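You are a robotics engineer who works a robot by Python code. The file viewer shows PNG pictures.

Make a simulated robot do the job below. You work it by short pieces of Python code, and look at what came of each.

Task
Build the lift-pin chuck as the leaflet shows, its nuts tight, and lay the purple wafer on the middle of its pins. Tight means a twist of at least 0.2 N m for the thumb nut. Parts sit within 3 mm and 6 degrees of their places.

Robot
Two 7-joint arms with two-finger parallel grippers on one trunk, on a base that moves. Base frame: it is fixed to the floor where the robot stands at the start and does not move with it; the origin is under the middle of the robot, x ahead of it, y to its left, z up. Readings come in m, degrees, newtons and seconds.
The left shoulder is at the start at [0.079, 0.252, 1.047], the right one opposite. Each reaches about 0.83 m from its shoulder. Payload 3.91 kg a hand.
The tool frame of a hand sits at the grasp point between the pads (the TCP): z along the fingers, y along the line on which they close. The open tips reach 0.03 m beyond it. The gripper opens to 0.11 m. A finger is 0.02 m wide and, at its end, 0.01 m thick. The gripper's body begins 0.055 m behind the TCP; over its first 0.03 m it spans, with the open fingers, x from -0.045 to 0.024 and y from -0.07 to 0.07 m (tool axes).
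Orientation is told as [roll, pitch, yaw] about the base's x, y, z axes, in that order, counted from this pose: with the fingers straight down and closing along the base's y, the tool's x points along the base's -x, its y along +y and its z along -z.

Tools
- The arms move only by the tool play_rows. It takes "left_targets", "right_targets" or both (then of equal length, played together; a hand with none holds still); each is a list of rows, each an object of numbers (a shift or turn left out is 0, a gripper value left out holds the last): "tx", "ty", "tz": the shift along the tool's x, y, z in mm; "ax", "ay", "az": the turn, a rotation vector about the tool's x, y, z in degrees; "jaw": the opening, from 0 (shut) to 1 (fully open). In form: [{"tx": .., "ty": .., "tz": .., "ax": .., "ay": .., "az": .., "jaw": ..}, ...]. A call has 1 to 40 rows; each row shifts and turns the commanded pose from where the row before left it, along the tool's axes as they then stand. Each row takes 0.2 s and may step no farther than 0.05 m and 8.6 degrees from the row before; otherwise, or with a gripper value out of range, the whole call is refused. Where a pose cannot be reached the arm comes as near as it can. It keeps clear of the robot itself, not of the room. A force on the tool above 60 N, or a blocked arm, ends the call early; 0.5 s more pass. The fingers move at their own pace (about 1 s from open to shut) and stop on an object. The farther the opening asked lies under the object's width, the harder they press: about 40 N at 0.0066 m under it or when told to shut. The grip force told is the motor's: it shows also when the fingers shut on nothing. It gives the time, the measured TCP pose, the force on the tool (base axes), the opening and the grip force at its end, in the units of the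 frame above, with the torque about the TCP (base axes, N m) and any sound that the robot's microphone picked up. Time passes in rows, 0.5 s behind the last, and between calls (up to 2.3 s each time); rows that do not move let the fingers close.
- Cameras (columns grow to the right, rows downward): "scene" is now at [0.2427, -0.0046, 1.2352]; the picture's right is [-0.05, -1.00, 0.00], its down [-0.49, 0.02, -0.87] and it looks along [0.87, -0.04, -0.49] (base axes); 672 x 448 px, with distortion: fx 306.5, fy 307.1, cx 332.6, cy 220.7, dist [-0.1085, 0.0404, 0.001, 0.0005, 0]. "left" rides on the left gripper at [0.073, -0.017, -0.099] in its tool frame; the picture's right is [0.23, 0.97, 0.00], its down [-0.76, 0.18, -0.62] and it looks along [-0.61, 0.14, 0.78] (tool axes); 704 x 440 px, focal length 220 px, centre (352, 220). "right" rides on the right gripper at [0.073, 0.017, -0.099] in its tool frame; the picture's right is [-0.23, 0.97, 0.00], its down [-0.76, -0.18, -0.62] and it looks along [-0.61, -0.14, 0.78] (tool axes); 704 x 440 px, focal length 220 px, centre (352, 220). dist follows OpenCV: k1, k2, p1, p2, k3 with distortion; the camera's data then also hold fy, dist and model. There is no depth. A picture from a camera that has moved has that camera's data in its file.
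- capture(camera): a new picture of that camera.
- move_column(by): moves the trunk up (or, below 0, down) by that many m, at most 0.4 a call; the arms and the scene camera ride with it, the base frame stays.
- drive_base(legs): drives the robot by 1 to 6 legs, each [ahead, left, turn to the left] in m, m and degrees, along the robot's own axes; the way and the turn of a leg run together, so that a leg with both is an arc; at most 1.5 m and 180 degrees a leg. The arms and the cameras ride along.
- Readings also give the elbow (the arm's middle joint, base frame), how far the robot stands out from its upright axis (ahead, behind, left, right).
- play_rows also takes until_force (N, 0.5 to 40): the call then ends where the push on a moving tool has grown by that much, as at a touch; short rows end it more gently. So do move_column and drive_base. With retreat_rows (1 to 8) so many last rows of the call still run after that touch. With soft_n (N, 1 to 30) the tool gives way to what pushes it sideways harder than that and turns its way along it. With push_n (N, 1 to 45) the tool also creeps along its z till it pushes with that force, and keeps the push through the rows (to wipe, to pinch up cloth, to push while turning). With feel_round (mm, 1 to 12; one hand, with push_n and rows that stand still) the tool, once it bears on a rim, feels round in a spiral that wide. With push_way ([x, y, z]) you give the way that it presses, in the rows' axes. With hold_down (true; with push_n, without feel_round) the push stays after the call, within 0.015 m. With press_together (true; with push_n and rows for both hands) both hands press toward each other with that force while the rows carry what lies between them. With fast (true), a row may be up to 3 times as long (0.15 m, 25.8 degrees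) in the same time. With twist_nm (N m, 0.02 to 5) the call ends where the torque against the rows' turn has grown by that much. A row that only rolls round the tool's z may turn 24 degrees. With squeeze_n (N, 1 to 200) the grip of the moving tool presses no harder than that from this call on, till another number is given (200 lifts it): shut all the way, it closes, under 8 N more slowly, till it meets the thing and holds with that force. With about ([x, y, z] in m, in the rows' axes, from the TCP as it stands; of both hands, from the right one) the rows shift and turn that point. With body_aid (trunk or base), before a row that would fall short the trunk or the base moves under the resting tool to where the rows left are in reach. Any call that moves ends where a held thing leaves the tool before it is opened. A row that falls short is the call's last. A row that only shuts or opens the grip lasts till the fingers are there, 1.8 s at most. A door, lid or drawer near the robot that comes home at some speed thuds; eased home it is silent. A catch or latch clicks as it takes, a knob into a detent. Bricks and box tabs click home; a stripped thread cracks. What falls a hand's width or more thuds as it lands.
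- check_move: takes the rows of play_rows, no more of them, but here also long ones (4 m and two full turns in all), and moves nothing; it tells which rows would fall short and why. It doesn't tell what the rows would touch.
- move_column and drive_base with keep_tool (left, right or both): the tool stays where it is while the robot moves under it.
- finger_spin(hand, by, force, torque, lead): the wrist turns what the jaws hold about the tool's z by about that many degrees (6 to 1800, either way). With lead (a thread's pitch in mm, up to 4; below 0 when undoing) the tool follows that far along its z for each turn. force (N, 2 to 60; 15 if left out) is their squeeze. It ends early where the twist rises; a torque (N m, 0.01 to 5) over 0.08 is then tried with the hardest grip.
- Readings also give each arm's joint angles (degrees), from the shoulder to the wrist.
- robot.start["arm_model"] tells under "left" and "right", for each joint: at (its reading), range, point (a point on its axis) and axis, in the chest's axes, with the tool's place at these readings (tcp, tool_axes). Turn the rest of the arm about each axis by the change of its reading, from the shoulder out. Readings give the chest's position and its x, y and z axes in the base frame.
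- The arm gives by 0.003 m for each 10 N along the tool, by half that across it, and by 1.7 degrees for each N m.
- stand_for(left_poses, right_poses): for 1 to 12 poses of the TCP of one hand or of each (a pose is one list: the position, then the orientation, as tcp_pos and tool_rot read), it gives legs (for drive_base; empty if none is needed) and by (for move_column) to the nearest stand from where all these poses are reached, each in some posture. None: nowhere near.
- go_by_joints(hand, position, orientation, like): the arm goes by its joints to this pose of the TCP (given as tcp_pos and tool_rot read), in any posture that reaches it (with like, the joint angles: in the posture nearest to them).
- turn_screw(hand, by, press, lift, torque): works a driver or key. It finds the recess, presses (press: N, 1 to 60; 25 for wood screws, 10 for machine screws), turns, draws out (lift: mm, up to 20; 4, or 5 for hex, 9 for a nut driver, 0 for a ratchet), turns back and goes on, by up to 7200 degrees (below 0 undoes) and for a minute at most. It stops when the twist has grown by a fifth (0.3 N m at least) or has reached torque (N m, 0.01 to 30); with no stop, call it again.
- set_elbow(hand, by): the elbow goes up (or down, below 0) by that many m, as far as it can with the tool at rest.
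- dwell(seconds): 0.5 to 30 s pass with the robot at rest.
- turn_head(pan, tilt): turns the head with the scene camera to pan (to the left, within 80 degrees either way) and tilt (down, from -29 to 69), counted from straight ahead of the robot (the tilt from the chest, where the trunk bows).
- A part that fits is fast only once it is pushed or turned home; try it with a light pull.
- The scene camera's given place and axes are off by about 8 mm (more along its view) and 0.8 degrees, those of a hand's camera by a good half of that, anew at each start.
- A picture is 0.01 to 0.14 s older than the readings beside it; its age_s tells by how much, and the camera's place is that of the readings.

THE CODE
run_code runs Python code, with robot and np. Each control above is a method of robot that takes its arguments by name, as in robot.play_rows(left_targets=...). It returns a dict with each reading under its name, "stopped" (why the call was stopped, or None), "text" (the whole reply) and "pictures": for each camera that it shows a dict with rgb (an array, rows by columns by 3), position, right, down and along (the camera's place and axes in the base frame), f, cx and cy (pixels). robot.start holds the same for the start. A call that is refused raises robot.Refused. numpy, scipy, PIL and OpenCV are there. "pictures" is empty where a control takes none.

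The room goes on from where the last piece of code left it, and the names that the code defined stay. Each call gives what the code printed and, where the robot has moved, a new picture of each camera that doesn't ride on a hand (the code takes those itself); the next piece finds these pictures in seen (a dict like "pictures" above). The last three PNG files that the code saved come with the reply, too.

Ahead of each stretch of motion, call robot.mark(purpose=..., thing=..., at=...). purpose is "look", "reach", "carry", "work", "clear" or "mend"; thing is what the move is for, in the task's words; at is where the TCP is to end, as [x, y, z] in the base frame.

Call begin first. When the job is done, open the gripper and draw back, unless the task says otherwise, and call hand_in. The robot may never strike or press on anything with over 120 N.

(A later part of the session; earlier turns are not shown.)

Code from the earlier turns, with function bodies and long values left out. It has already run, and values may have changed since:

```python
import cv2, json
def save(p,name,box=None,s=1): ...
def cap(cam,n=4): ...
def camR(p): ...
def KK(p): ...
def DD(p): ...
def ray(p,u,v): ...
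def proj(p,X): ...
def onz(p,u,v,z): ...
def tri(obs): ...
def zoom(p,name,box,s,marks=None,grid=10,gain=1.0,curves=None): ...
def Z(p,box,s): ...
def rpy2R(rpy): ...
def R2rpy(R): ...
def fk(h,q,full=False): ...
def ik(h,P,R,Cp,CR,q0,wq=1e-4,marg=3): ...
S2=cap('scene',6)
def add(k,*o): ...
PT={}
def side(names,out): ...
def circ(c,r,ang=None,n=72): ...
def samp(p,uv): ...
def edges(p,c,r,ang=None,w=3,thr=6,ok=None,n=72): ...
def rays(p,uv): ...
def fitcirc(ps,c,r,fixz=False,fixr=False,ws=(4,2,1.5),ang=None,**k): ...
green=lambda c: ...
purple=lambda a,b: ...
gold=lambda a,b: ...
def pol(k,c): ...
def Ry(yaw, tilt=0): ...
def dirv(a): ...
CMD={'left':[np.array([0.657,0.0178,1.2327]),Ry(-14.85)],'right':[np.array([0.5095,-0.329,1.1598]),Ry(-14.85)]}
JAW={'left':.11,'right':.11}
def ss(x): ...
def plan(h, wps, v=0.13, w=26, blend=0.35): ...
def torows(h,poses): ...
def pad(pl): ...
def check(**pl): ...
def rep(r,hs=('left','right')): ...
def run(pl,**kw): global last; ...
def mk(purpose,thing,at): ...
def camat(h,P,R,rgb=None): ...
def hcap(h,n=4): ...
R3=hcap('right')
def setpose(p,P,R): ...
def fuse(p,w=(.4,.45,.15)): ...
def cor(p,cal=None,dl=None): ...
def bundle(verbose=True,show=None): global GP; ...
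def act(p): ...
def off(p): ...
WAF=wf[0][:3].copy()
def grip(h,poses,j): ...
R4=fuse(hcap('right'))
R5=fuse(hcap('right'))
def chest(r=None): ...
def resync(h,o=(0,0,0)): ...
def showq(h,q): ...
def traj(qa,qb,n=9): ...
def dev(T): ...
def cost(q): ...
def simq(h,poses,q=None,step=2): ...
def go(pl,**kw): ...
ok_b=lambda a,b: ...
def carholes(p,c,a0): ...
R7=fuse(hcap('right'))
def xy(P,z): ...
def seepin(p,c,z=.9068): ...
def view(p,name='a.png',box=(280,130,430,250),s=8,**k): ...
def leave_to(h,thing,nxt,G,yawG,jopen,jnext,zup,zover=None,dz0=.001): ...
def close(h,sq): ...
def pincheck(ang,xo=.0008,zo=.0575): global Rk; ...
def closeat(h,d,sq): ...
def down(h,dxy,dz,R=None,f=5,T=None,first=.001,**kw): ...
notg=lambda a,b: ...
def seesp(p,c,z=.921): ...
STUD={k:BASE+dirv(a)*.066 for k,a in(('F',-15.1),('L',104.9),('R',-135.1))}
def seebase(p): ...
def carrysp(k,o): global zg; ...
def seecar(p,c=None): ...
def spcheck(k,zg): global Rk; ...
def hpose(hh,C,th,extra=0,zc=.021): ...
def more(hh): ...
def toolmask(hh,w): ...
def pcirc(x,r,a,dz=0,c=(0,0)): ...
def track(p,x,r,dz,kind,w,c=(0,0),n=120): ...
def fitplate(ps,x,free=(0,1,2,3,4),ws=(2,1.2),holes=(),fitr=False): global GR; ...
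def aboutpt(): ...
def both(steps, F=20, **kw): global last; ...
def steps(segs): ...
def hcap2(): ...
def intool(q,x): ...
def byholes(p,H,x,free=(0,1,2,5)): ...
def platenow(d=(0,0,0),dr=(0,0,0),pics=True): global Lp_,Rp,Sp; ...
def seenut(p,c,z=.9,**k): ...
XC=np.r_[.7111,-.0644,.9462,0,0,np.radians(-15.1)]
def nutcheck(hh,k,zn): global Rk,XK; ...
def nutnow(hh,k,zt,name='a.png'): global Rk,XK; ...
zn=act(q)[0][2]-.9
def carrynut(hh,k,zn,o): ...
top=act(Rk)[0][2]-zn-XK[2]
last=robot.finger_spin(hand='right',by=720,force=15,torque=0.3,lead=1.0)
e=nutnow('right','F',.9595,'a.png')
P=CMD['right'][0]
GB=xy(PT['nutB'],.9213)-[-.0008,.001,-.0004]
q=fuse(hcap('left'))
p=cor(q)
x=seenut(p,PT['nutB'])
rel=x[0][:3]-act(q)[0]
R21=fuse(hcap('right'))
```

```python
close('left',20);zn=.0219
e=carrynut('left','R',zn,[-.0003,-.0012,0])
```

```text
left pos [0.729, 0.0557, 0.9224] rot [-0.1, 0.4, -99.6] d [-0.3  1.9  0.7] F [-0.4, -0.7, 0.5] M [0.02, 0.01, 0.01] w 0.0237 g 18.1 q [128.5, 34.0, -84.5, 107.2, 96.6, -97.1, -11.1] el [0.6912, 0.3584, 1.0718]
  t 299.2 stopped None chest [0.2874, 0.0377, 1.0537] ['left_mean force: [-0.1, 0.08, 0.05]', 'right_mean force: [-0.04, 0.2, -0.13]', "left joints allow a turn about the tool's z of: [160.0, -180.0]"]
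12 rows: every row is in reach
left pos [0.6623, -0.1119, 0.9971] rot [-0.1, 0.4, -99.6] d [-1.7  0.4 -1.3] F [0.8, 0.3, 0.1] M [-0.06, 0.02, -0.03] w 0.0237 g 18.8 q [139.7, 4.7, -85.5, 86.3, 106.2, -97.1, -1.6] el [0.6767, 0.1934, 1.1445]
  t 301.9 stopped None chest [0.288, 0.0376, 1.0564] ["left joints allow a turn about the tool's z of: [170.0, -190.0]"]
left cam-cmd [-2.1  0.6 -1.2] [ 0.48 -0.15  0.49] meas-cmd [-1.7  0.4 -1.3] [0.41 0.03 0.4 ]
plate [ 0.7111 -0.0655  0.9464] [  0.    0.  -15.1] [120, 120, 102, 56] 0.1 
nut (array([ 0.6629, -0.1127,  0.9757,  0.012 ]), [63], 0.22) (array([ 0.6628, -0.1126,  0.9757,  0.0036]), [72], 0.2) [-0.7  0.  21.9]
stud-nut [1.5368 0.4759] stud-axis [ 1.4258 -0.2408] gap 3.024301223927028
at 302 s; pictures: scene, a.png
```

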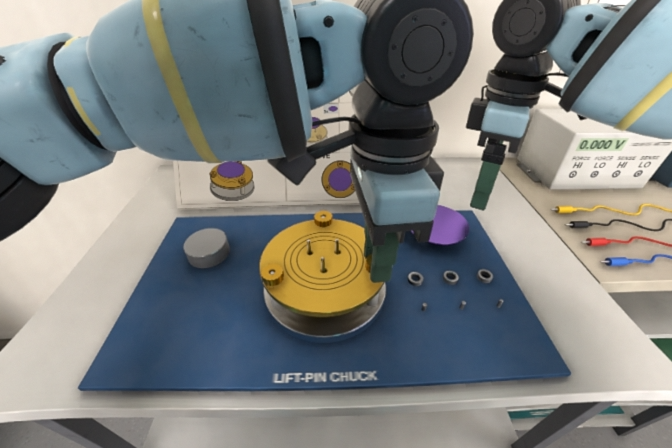

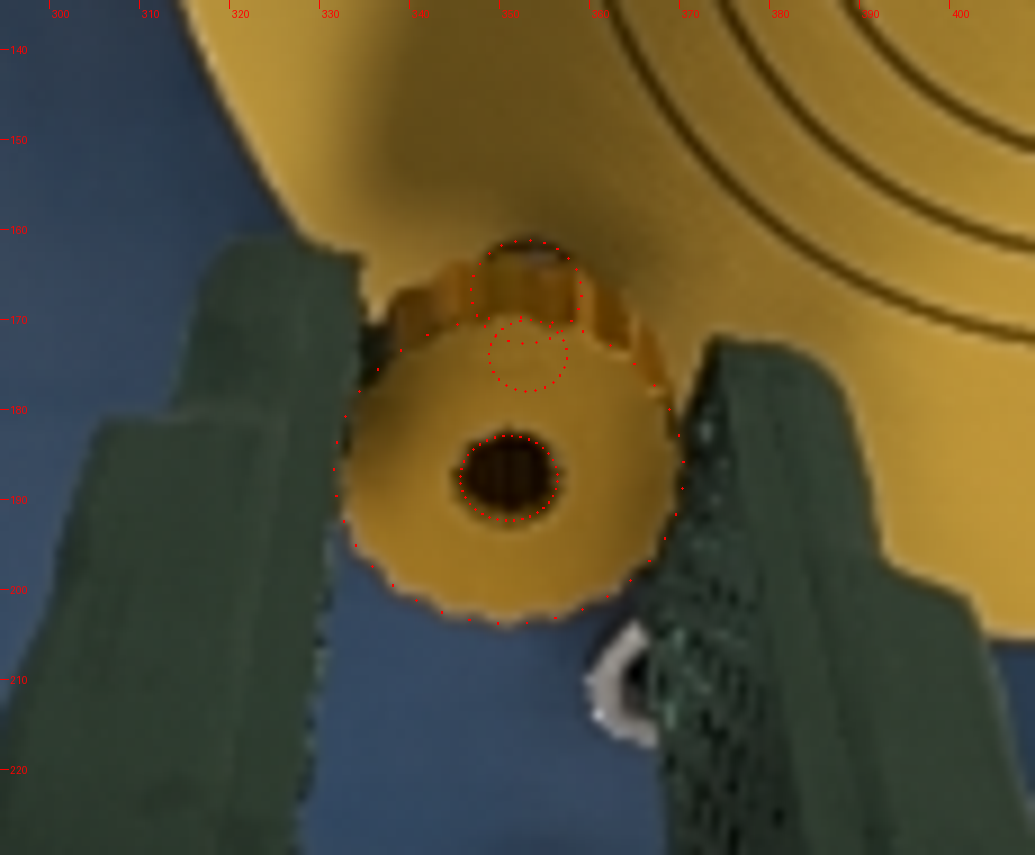

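```python
d=down('left',(.0015,.0003),.015,f=4,first=.0012,T=1.4,squeeze_n=200)
e=nutcheck('left','R',zn)
top=act(Rk)[0][2]-zn-XK[2];print('top over plate',top)
if top<.0192 and np.linalg.norm(e[:2])<.0012:
    mk('work','thumb nut',np.array(last['left_tcp_pos'])-[0,0,.004])
    last=robot.finger_spin(hand='left',by=1800,force=15,torque=0.3,lead=1.0)
    rep(last,['left'])
    CMD['left']=[np.array(last['left_tcp_pos']),Ry(last['left_tool_rot'][2])]
    e=nutnow('left','R',.96,'b.png')
zoom(cap('scene'),'c.png',(230,190,410,345),6)
```

```text
9 rows: every row is in reach
left pos [0.664, -0.1114, 0.9867] rot [-0.1, 0.4, -99.6] d [-1.5  0.6  3.3] F [0.4, -0.5, -0.5] M [0.01, -0.07, 0.01] w 0.0233 g 38.7 q [138.6, 5.1, -86.0, 87.0, 105.2, -96.4, -1.5] el [0.679, 0.1924, 1.1354]
  t 304.2 stopped stopped in row 9 (left hand): the force on the tool changed by as much as was asked; the commanded pose now lies on the row's line, as far along as the tool got chest [0.2879, 0.0376, 1.0564] ["left joints allow a turn about the tool's z of: [170.0, -190.0]", "stopped in row 9 (left hand): the force on the tool changed by as much as was asked; the commanded pose now lies on the row's line, as far along as the tool got"]
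went down 10.4
left cam-cmd [-1.   1.3  0.1] [ 0.39 -0.26  0.5 ] meas-cmd [-1.5  0.6  0.4] [0.41 0.03 0.4 ]
plate [ 0.7109 -0.0661  0.9461] [  0.    0.  -15.1] [120, 120, 95, 53] 0.1 
nut (array([ 0.6646, -0.1121,  0.9646,  0.0119]), [66], 0.25) (array([ 0.6646, -0.1116,  0.9646,  0.0034]), [72], 0.2) [-0.2 -0.1 21.9]
stud-nut [-0.4417 -1.0456] stud-axis [-0.5895 -1.2962] gap -7.853053150837308
top over plate 0.018446946849162704
left pos [0.664, -0.1111, 0.9827] rot [-0.5, 0.3, 108.9] d [-1.5  0.9 -3.6] F [-0.4, -0.9, -0.4] M [0.06, 0.03, -0.01] w 0.0375 g 0.1 q [121.4, 1.1, -65.5, 87.9, 86.5, -114.4, -150.7] el [0.6841, 0.174, 1.0459]
  t 360.9 stopped None chest [0.288, 0.0376, 1.0564] ['left_mean force: [-0.4, -0.17, 0.03]', 'right_mean force: [-0.15, 0.08, -0.42]', 'fingers rolled: 1410.0', 'strokes: 9']
left cam-cmd [-0.5  0.  -1.3] [-0.21 -0.32  0.04] meas-cmd [0. 0. 0.] [-0.12 -0.57  0.  ]
plate [ 0.7097 -0.0635  0.9453] [  0.    0.  -15.1] [69, 62, 72, 64] 0.1 
nut (array([ 0.6642, -0.111 ,  0.96  ,  0.0033]), [69], 0.07) top over plate 12.092124382821034 stud-tcp [-1.1042  1.0589] tips over plate 7.2983016511457555
at 361 s; pictures: scene, a.png, b.png, c.png
```

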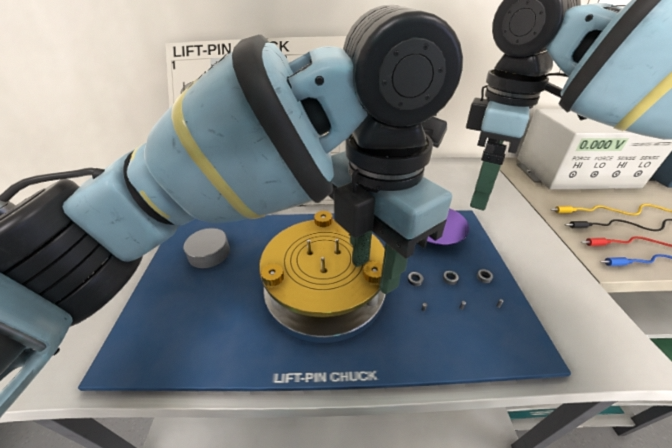

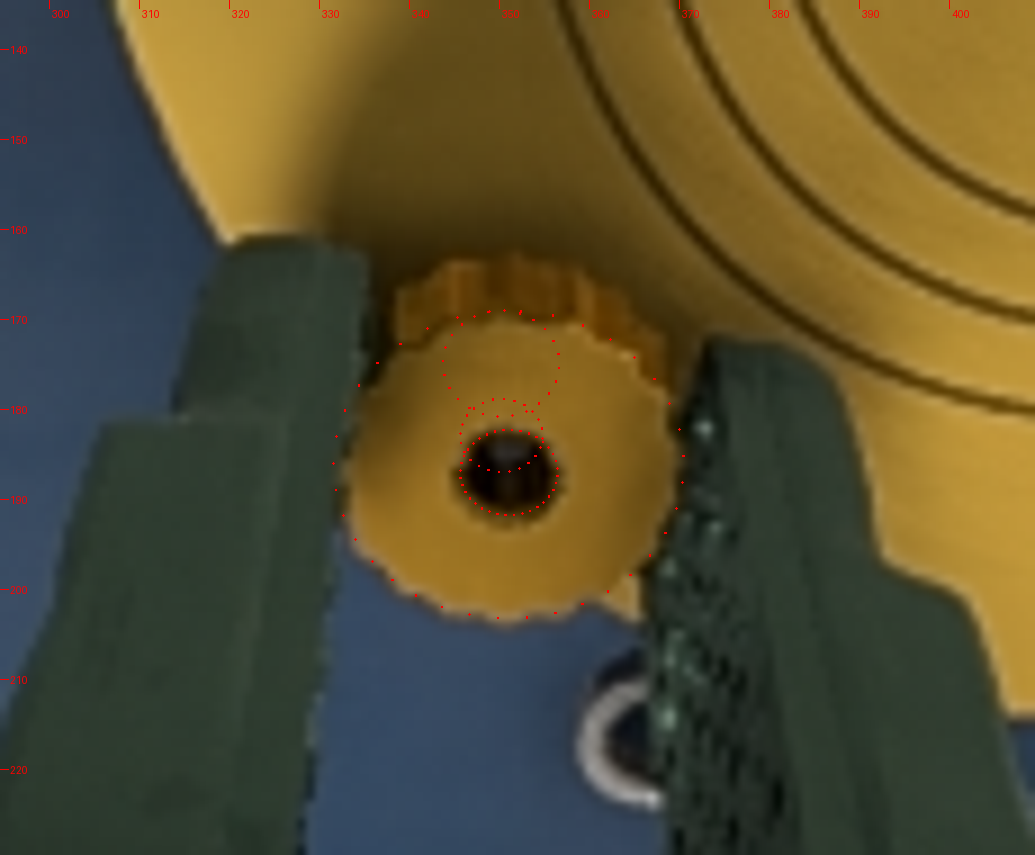

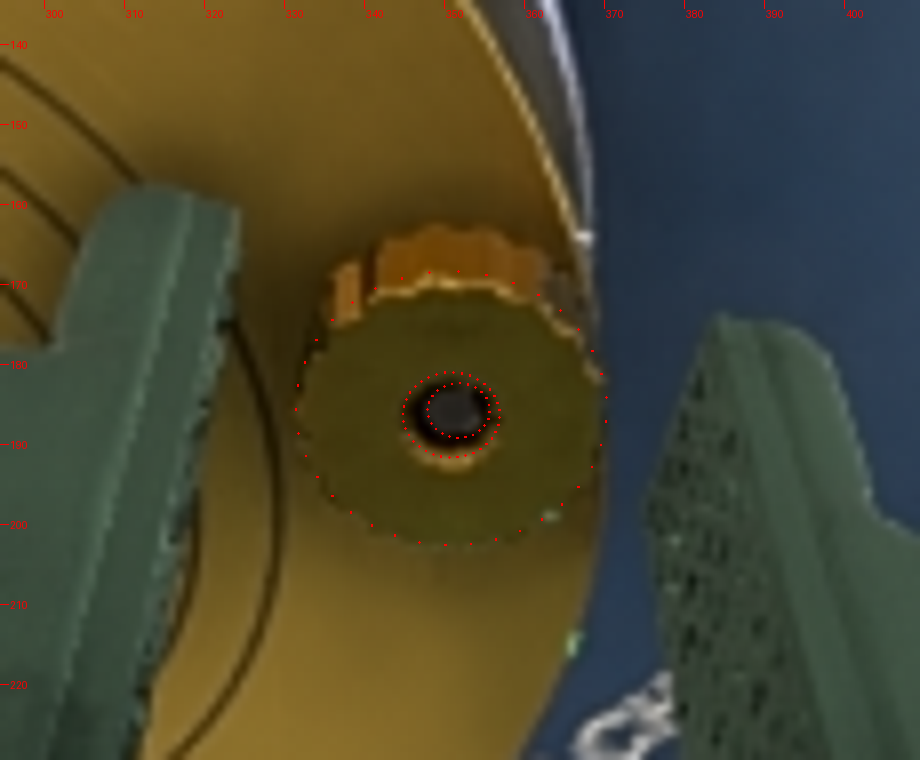

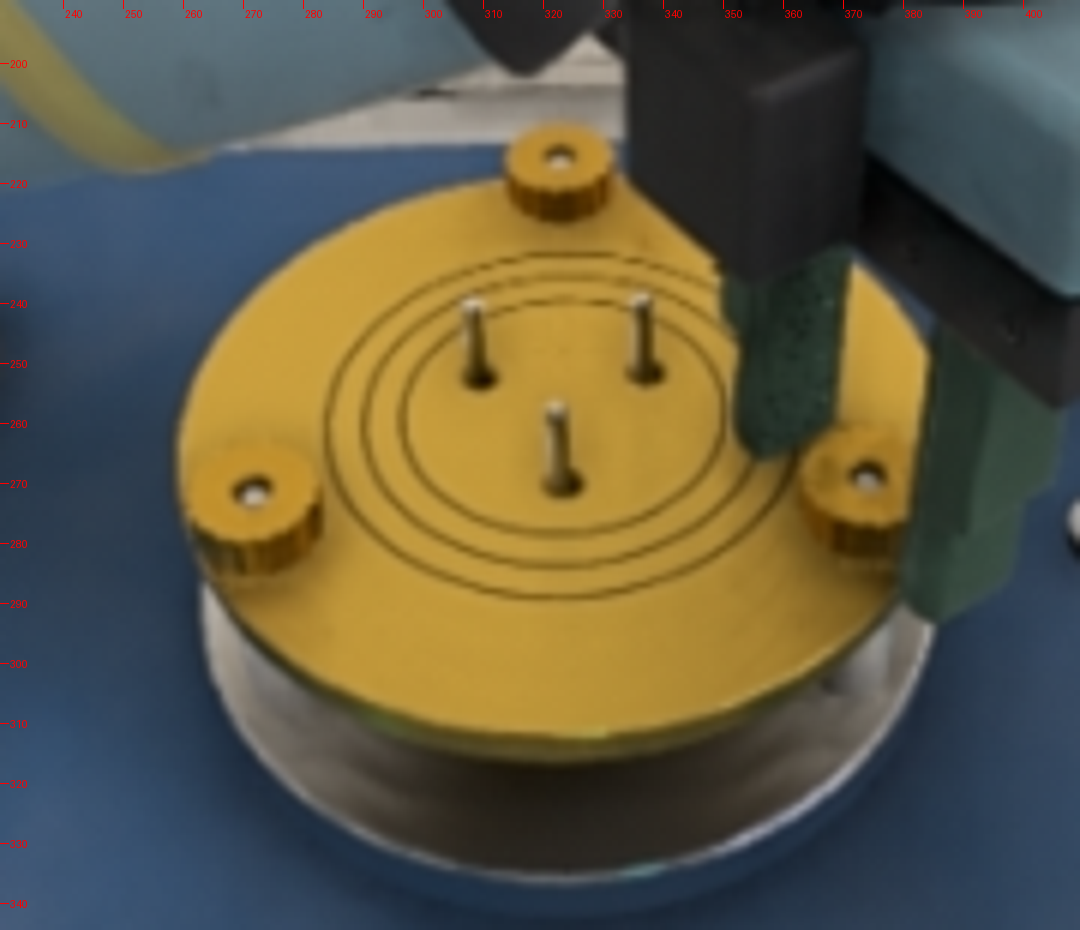

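```python
last=robot.finger_spin(hand='left',by=720,force=15,torque=0.3,lead=1.0)
rep(last,['left'])
CMD['left']=[np.array(last['left_tcp_pos']),Ry(last['left_tool_rot'][2])]
e=nutnow('left','R',.96,'a.png')
zoom(cap('scene'),'b.png',(230,190,410,345),6)
print(fitcirc([cor(q) for q in(R3,R4,R5,R7,R21,S2)],WAF,.05,ws=(3,2),ok=purple))
zoom(R7,'c.png',(0,190,190,300),7,gain=1.4)
```

```text
left pos [0.664, -0.1111, 0.9831] rot [0.3, -0.2, -93.9] d [0.  0.  0.4] F [0.2, 0.5, -0.7] M [-0.04, -0.01, -0.02] w 0.0372 g 0.1 q [119.9, 0.4, -63.5, 87.8, 84.9, -116.0, 6.3] el [0.6837, 0.1683, 1.0375]
  t 391.6 stopped the twist at the wrist rose to the torque asked for chest [0.2879, 0.0377, 1.0564] ['left_mean force: [0.22, -0.18, -0.04]', 'right_mean force: [0.09, 0.24, -0.09]', 'fingers rolled: 261.0', 'strokes: 5', 'stopped: the twist at the wrist rose to the torque asked for']
left cam-cmd [ 0.5  0.3 -0.8] [-0.29 -0.4   0.02] meas-cmd [0. 0. 0.] [-0.22 -0.29  0.  ]
plate [ 0.7105 -0.0652  0.9459] [  0.    0.  -15.1] [117, 116, 98, 55] 0.1 
nut (array([ 0.6641, -0.1115,  0.96  ,  0.0037]), [54], 0.11) top over plate 13.638307912365754 stud-tcp [-0.5435 -0.6717] tips over plate 7.213226572001186
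(array([ 0.7673, -0.2642,  0.91  ,  0.0501]), [61, 24, 26, 66, 57, 71], 0.28)
at 392 s; pictures: scene, a.png, b.png, c.png
```

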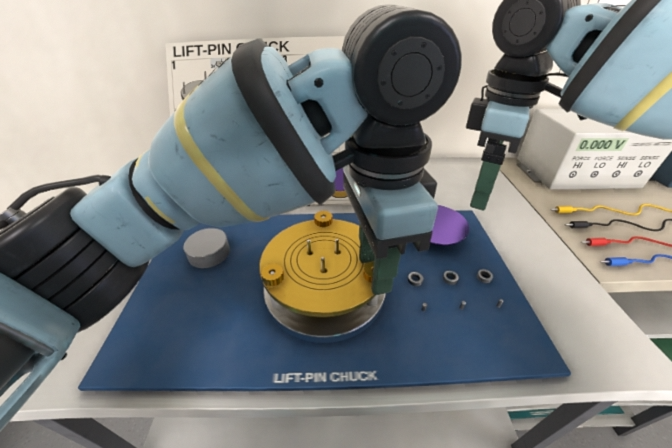

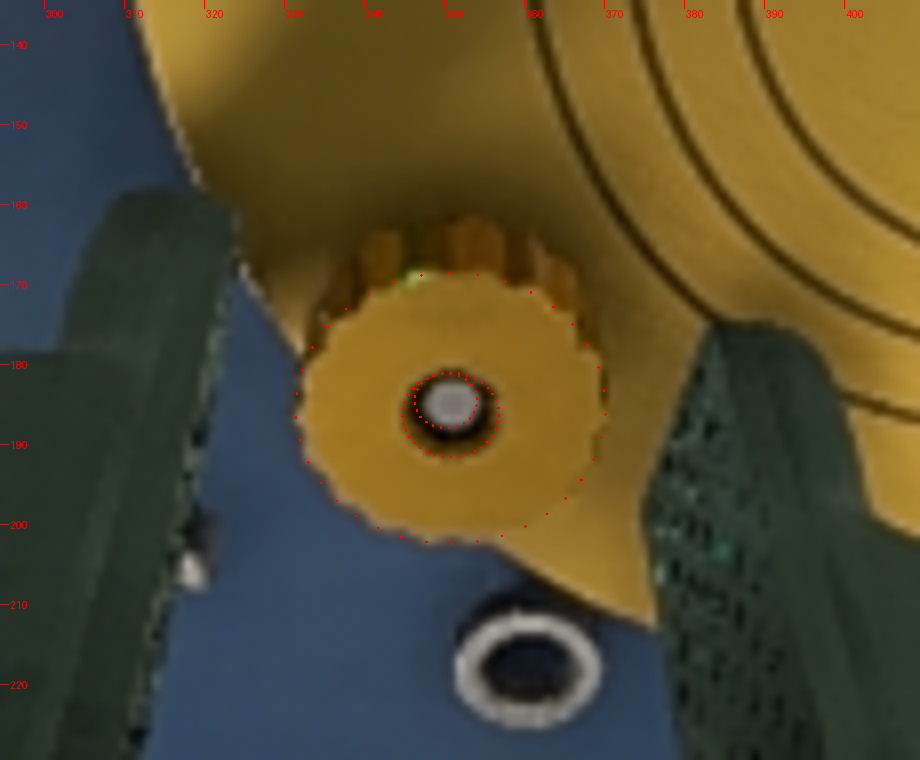

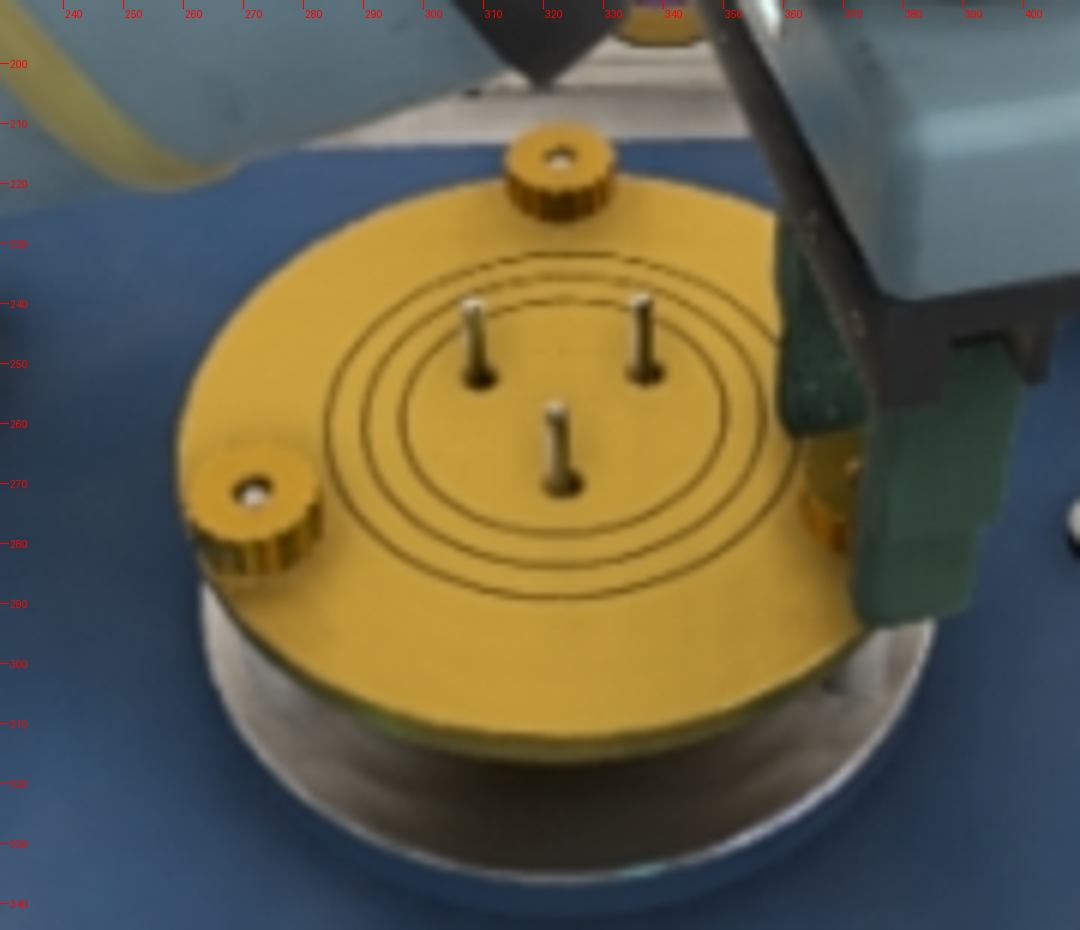

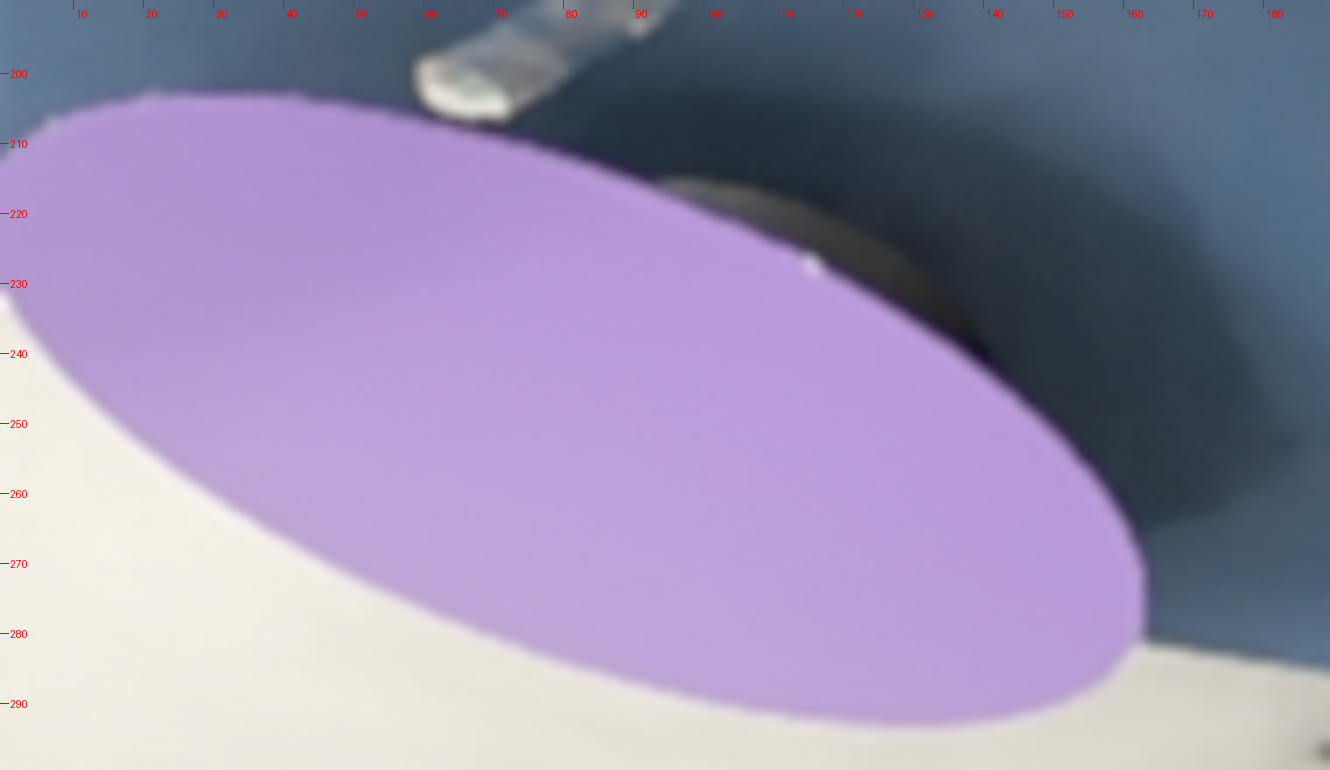

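```python
CMD['left']=[Rk['tcp'][0].copy(),Ry(-93.9)];JAW['left']=.0372
P=CMD['left'][0];WAF=np.array([.767,-.2645,.91])
mk('reach','purple wafer',xy(WAF,.932))
go(dict(left=plan('left',[dict(P=xy(P,1.03),T=.8),dict(P=[.69,.17,1.05],R=Ry(-88,18),jaw=.11,T=2.0,blend=.3)]),right=plan('right',[dict(T=.7),dict(P=xy(WAF,.99)-[.0008,0,0],R=Ry(44.8),T=1.2,blend=0),dict(P=xy(WAF,.952)-[.0008,0,0],T=1.0,blend=.35)])))
def seewaf(q,z,c=None):
    p=cor(q);x=fitcirc([p],xy(WAF if c is None else c,z),.05,fixz=True,ws=(5,3,2),ok=purple,n=120);print('wafer',x,'rel',(x[0][:3]-act(q)[0])*1e3,intool(q,x[0]));return x[0]
R22=fuse(hcap('right'));x=seewaf(R22,.91);rel=x[:3]-act(R22)[0]
zoom(R22,'a.png',(220,100,500,290),4.5,curves=[proj(cor(R22),circ(x[:3],x[3]))])
```

```text
13 rows: every row is in reach
left pos [0.6888, 0.1715, 1.0489] rot [0.0, -18.3, -88.1] d [-1.2  1.5 -1.1] F [-0.4, -0.2, 0.8] M [-0.02, 0.01, 0.02] w 0.1079 g 0.1 q [130.2, 59.9, -62.6, 120.4, 113.7, -98.2, -6.1] el [0.6178, 0.4926, 1.0834]
right pos [0.7669, -0.2641, 0.9514] rot [-0.1, 0.2, 45.2] d [ 0.7  0.4 -0.6] F [0.2, -0.1, 0.3] M [-0.03, 0.02, -0.01] w 0.1086 g 0.0 q [129.7, 27.4, -83.5, 76.6, 93.4, -100.7, -10.2] el [0.5009, -0.412, 1.0844]
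  t 394.6 stopped None chest [0.288, 0.0377, 1.0568] ["left joints allow a turn about the tool's z of: [170.0, -180.0]", "right joints allow a turn about the tool's z of: [180.0, -160.0]"]
right cam-cmd [1.9 0.9 0. ] [-0.23  0.11  0.23] meas-cmd [ 0.7  0.4 -0.6] [-0.21  0.07  0.4 ]
wafer (array([ 0.768 , -0.2636,  0.91  ,  0.05  ]), [97], 0.14) rel [  1.1661   0.6204 -41.7324] [-1.4 -0.3 41.7]
at 395 s; pictures: scene, a.png
```

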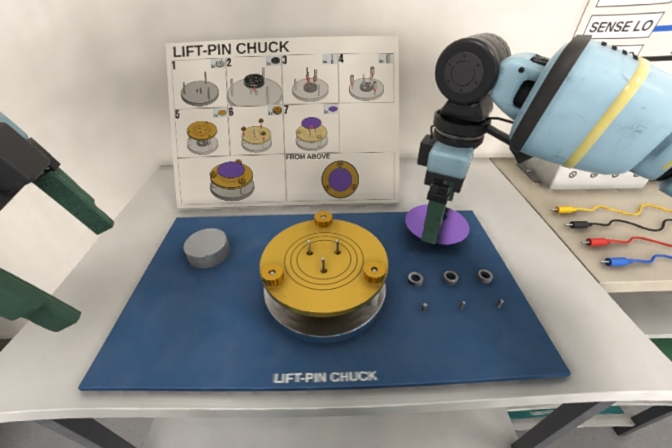

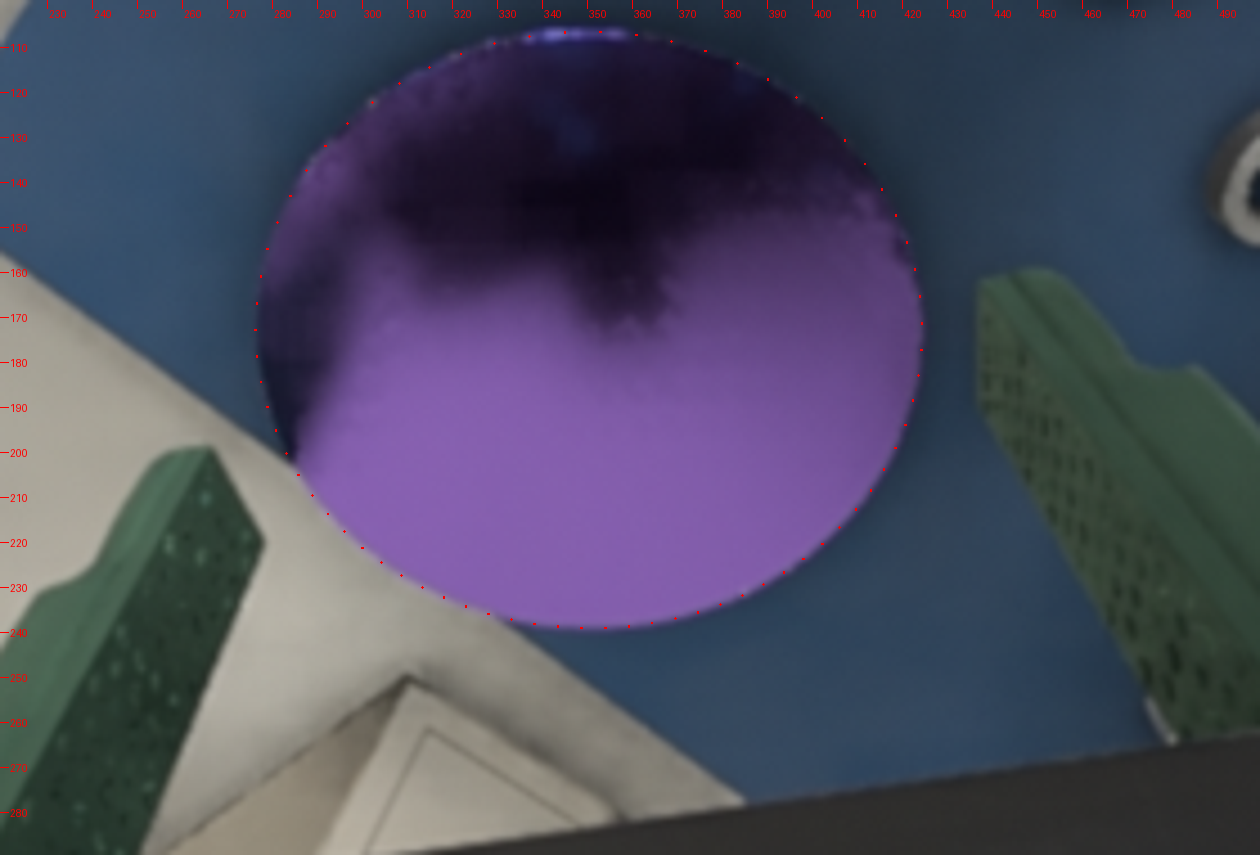

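```python
pR=plan('right',[dict(P=CMD['right'][0]+[.0009,.0007,-.0205],T=1.0)])
go(dict(right=grip('right',pR+[pR[-1]],0)),squeeze_n=5)
R23=fuse(hcap('right'));x=seewaf(R23,.91);zw=act(R23)[0][2]-.91
zoom(R23,'a.png',(220,100,500,290),4.5,curves=[proj(cor(R23),circ(x[:3],x[3]))])
```

```text
7 rows: every row is in reach
right pos [0.7658, -0.2626, 0.932] rot [-0.1, 0.1, 45.1] d [-1.3  1.2  0.5] F [-0.4, 1.5, -0.4] M [-0.01, -0.02, -0.04] w 0.0992 g 4.4 q [127.7, 27.7, -83.9, 77.6, 92.1, -99.1, -9.8] el [0.5036, -0.4132, 1.0751]
  t 396.8 stopped None chest [0.2879, 0.0377, 1.0568] ['left_mean force: [-0.07, 0.29, -0.09]', 'right_mean force: [0.1, -0.18, 0.11]', "right joints allow a turn about the tool's z of: [180.0, -160.0]"]
right cam-cmd [ 2.1 -1.3  1.1] [-0.29  0.04  0.15] meas-cmd [-1.3  1.2  0.5] [-0.14  0.    0.3 ]
wafer (array([ 0.7671, -0.2632,  0.91  ,  0.0502]), [88], 0.2) rel [  0.2331   0.2418 -21.8839] [-0.4  0.  21.9]
at 397 s; pictures: scene, a.png
```

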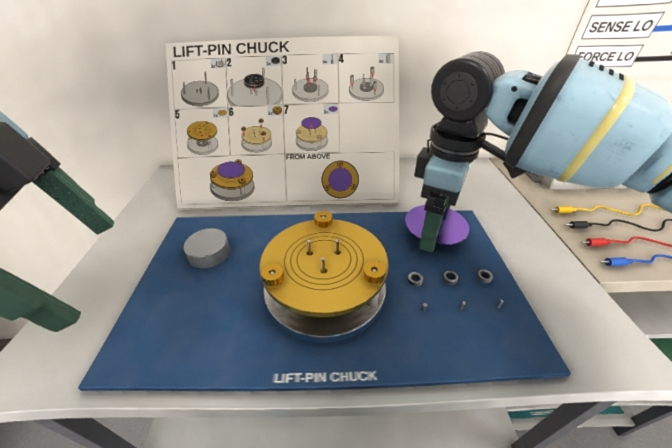

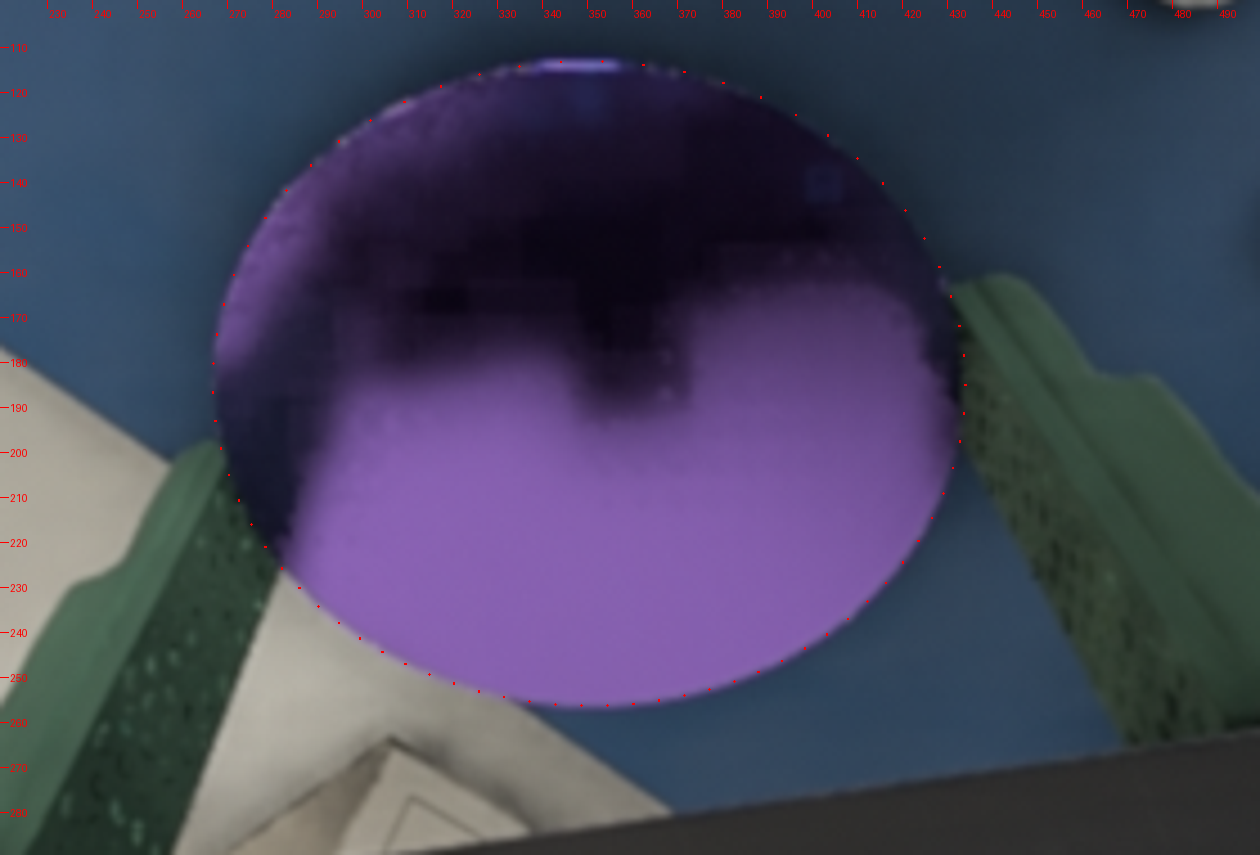

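```python
P=CMD['right'][0];T=xy([.7108,-.0644],.9938)
mk('carry','purple wafer',T-[0,0,.005])
go({'right':plan('right',[dict(P=xy(P,1.014),T=1.3),dict(P=xy(T,1.014),T=2.0,blend=.4),dict(P=T,T=.9,blend=.35)])})
R24=fuse(hcap('right'));Pa,Ra=act(R24);x=seewaf(R24,Pa[2]-zw,Pa)
R24['mask']=toolmask('right',.0992);cv2.fillConvexPoly(R24['mask'],cv2.convexHull(proj(cor(R24),circ(x[:3],.053)).astype(np.int32)),1)
for s in STUD.values(): cv2.fillConvexPoly(R24['mask'],cv2.convexHull(proj(cor(R24),np.r_[circ(xy(s,.96),.015),circ(xy(s,.948),.015)]).astype(np.int32)),1)
p=cor(R24);xp=fitplate([p],XC,free=(0,1),ws=(3,2,1.2));print('plate-wafer',(xp[:3]-x[:3])*1e3)
zoom(p,'a.png',(220,70,500,290),4.5,marks=proj(p,pcirc(xp,.066,np.array([0,120,240]),.0137)),curves=[proj(p,circ(x[:3],x[3])),proj(p,circ(xp[:3],.078))])
zoom(cap('left'),'b.png',(250,140,450,280),6)
```

```text
17 rows: every row is in reach
right pos [0.7103, -0.0643, 0.9916] rot [-0.1, 0.3, 45.2] d [-0.5  0.1 -2.2] F [0.9, -0.6, 0.0] M [0.0, -0.01, -0.03] w 0.0992 g 4.5 q [137.6, 9.5, -85.3, 84.9, 103.7, -98.4, 17.0] el [0.5417, -0.3196, 1.1328]
  t 400.6 stopped None chest [0.2879, 0.0376, 1.0568] ["right joints allow a turn about the tool's z of: [160.0, -190.0]"]
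right cam-cmd [ 1.2  0.8 -1.2] [-0.21  0.02  0.17] meas-cmd [-0.5  0.1 -2.2] [-0.28  0.14  0.4 ]
wafer (array([ 0.7114, -0.0639,  0.9708,  0.0501]), [82], 0.27) rel [  0.6834   0.2892 -21.8839] [-0.7 -0.3 21.9]
plate [ 0.7119 -0.064   0.9462] [  0.    0.  -15.1] [53] 0.12 
plate-wafer [  0.5039  -0.0207 -24.5518]
at 401 s; pictures: scene, a.png, b.png
```

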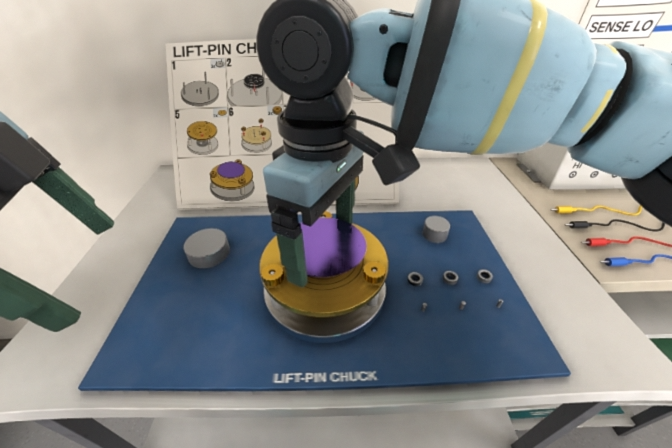

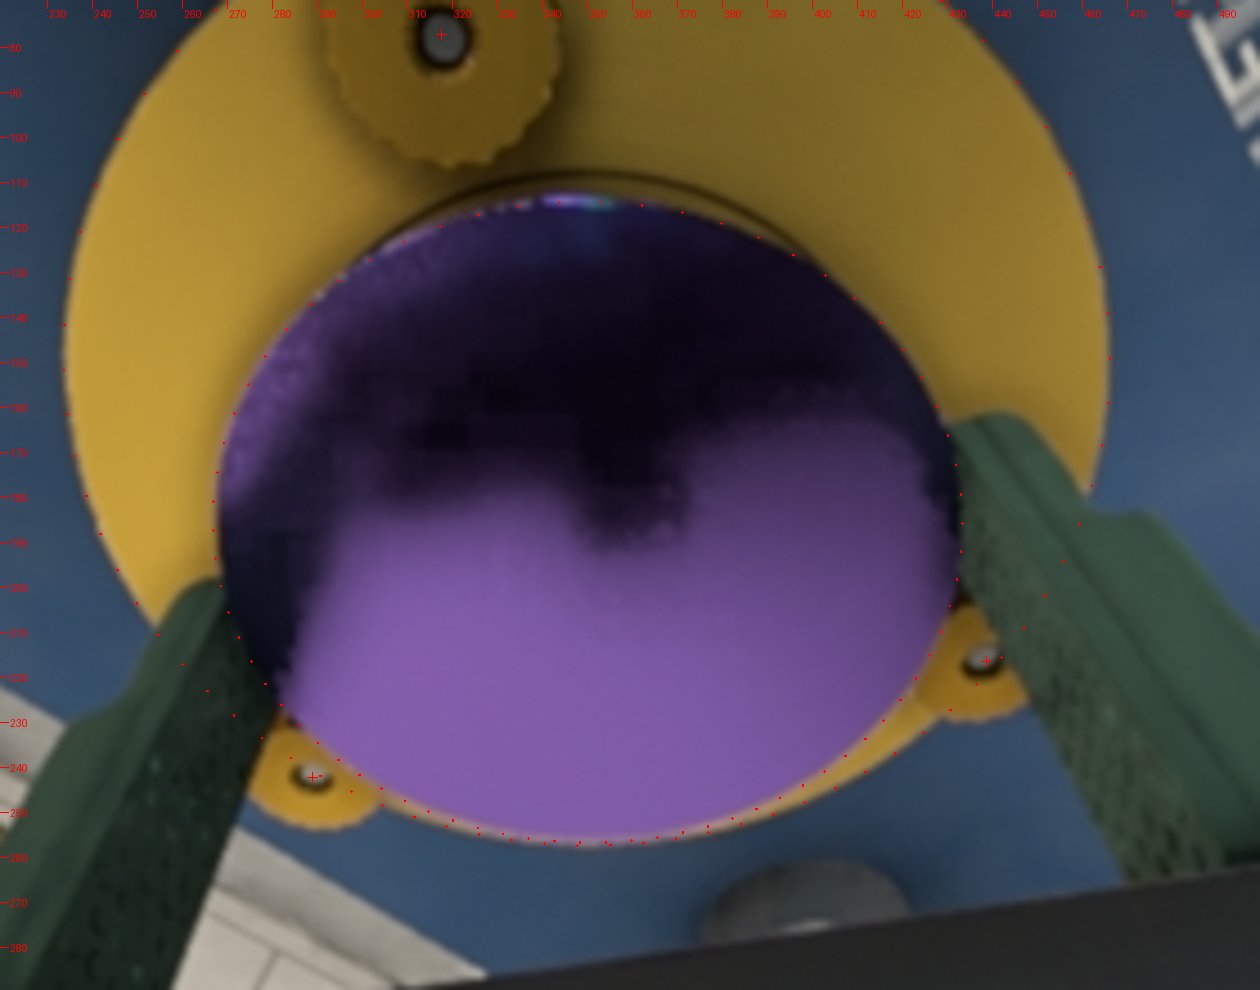

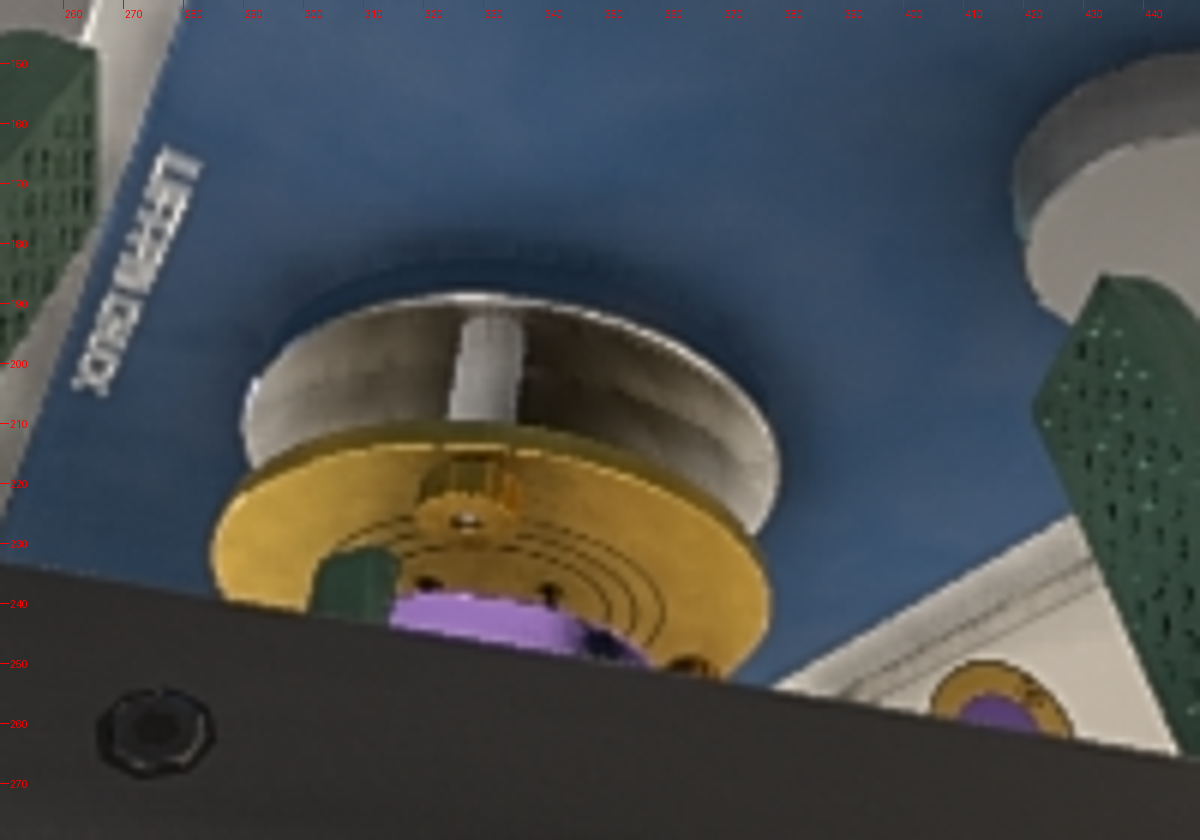

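```python
d=down('right',(.0004,.0001),.0043,f=1.5,first=.0008,T=1.0)
R25=fuse(hcap('right'));Pa,Ra=act(R25);x=seewaf(R25,Pa[2]-zw,Pa)
R25['mask']=R24['mask'];p=cor(R25);xp=fitplate([p],XC,free=(0,1,2),ws=(3,2,1.2));print('plate-wafer',(xp[:3]-x[:3])*1e3)
xq=fitplate([cor(R24)],XC,free=(0,1,2),ws=(3,2,1.2));print('before',act(R24)[0][2]-zw-xq[2])
zoom(p,'a.png',(220,70,500,290),4,marks=proj(p,pcirc(xp,.066,np.array([0,120,240]),.0137)),curves=[proj(p,circ(x[:3],x[3])),proj(p,circ(xp[:3],.078))])
```

```text
7 rows: every row is in reach
right pos [0.7116, -0.0649, 0.9893] rot [-0.1, 0.2, 45.1] d [ 0.4 -0.6 -0.2] F [0.0, 0.0, 0.1] M [-0.03, 0.02, 0.01] w 0.0992 g 5.0 q [137.3, 9.4, -85.4, 84.9, 103.4, -98.2, 17.0] el [0.5432, -0.3181, 1.1304]
  t 402.2 stopped None chest [0.2879, 0.0377, 1.0569] ["right joints allow a turn about the tool's z of: [160.0, -190.0]"]
went down 2.3
right cam-cmd [ 1.2 -0.8 -0.2] [-0.32  0.1   0.23] meas-cmd [ 0.4 -0.6 -0.2] [-0.21  0.07  0.3 ]
wafer (array([ 0.7121, -0.0646,  0.9675,  0.0501]), [85], 0.21) rel [  0.5314   0.0377 -21.8839] [-0.5 -0.3 21.9]
plate [ 0.7118 -0.0641  0.946 ] [  0.    0.  -15.1] [63] 0.1 
plate-wafer [ -0.3168   0.5264 -21.4939]
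plate [ 0.712  -0.0639  0.9463] [  0.    0.  -15.1] [53] 0.11 
before 0.024436957391269165
at 402 s; pictures: scene, a.png
```

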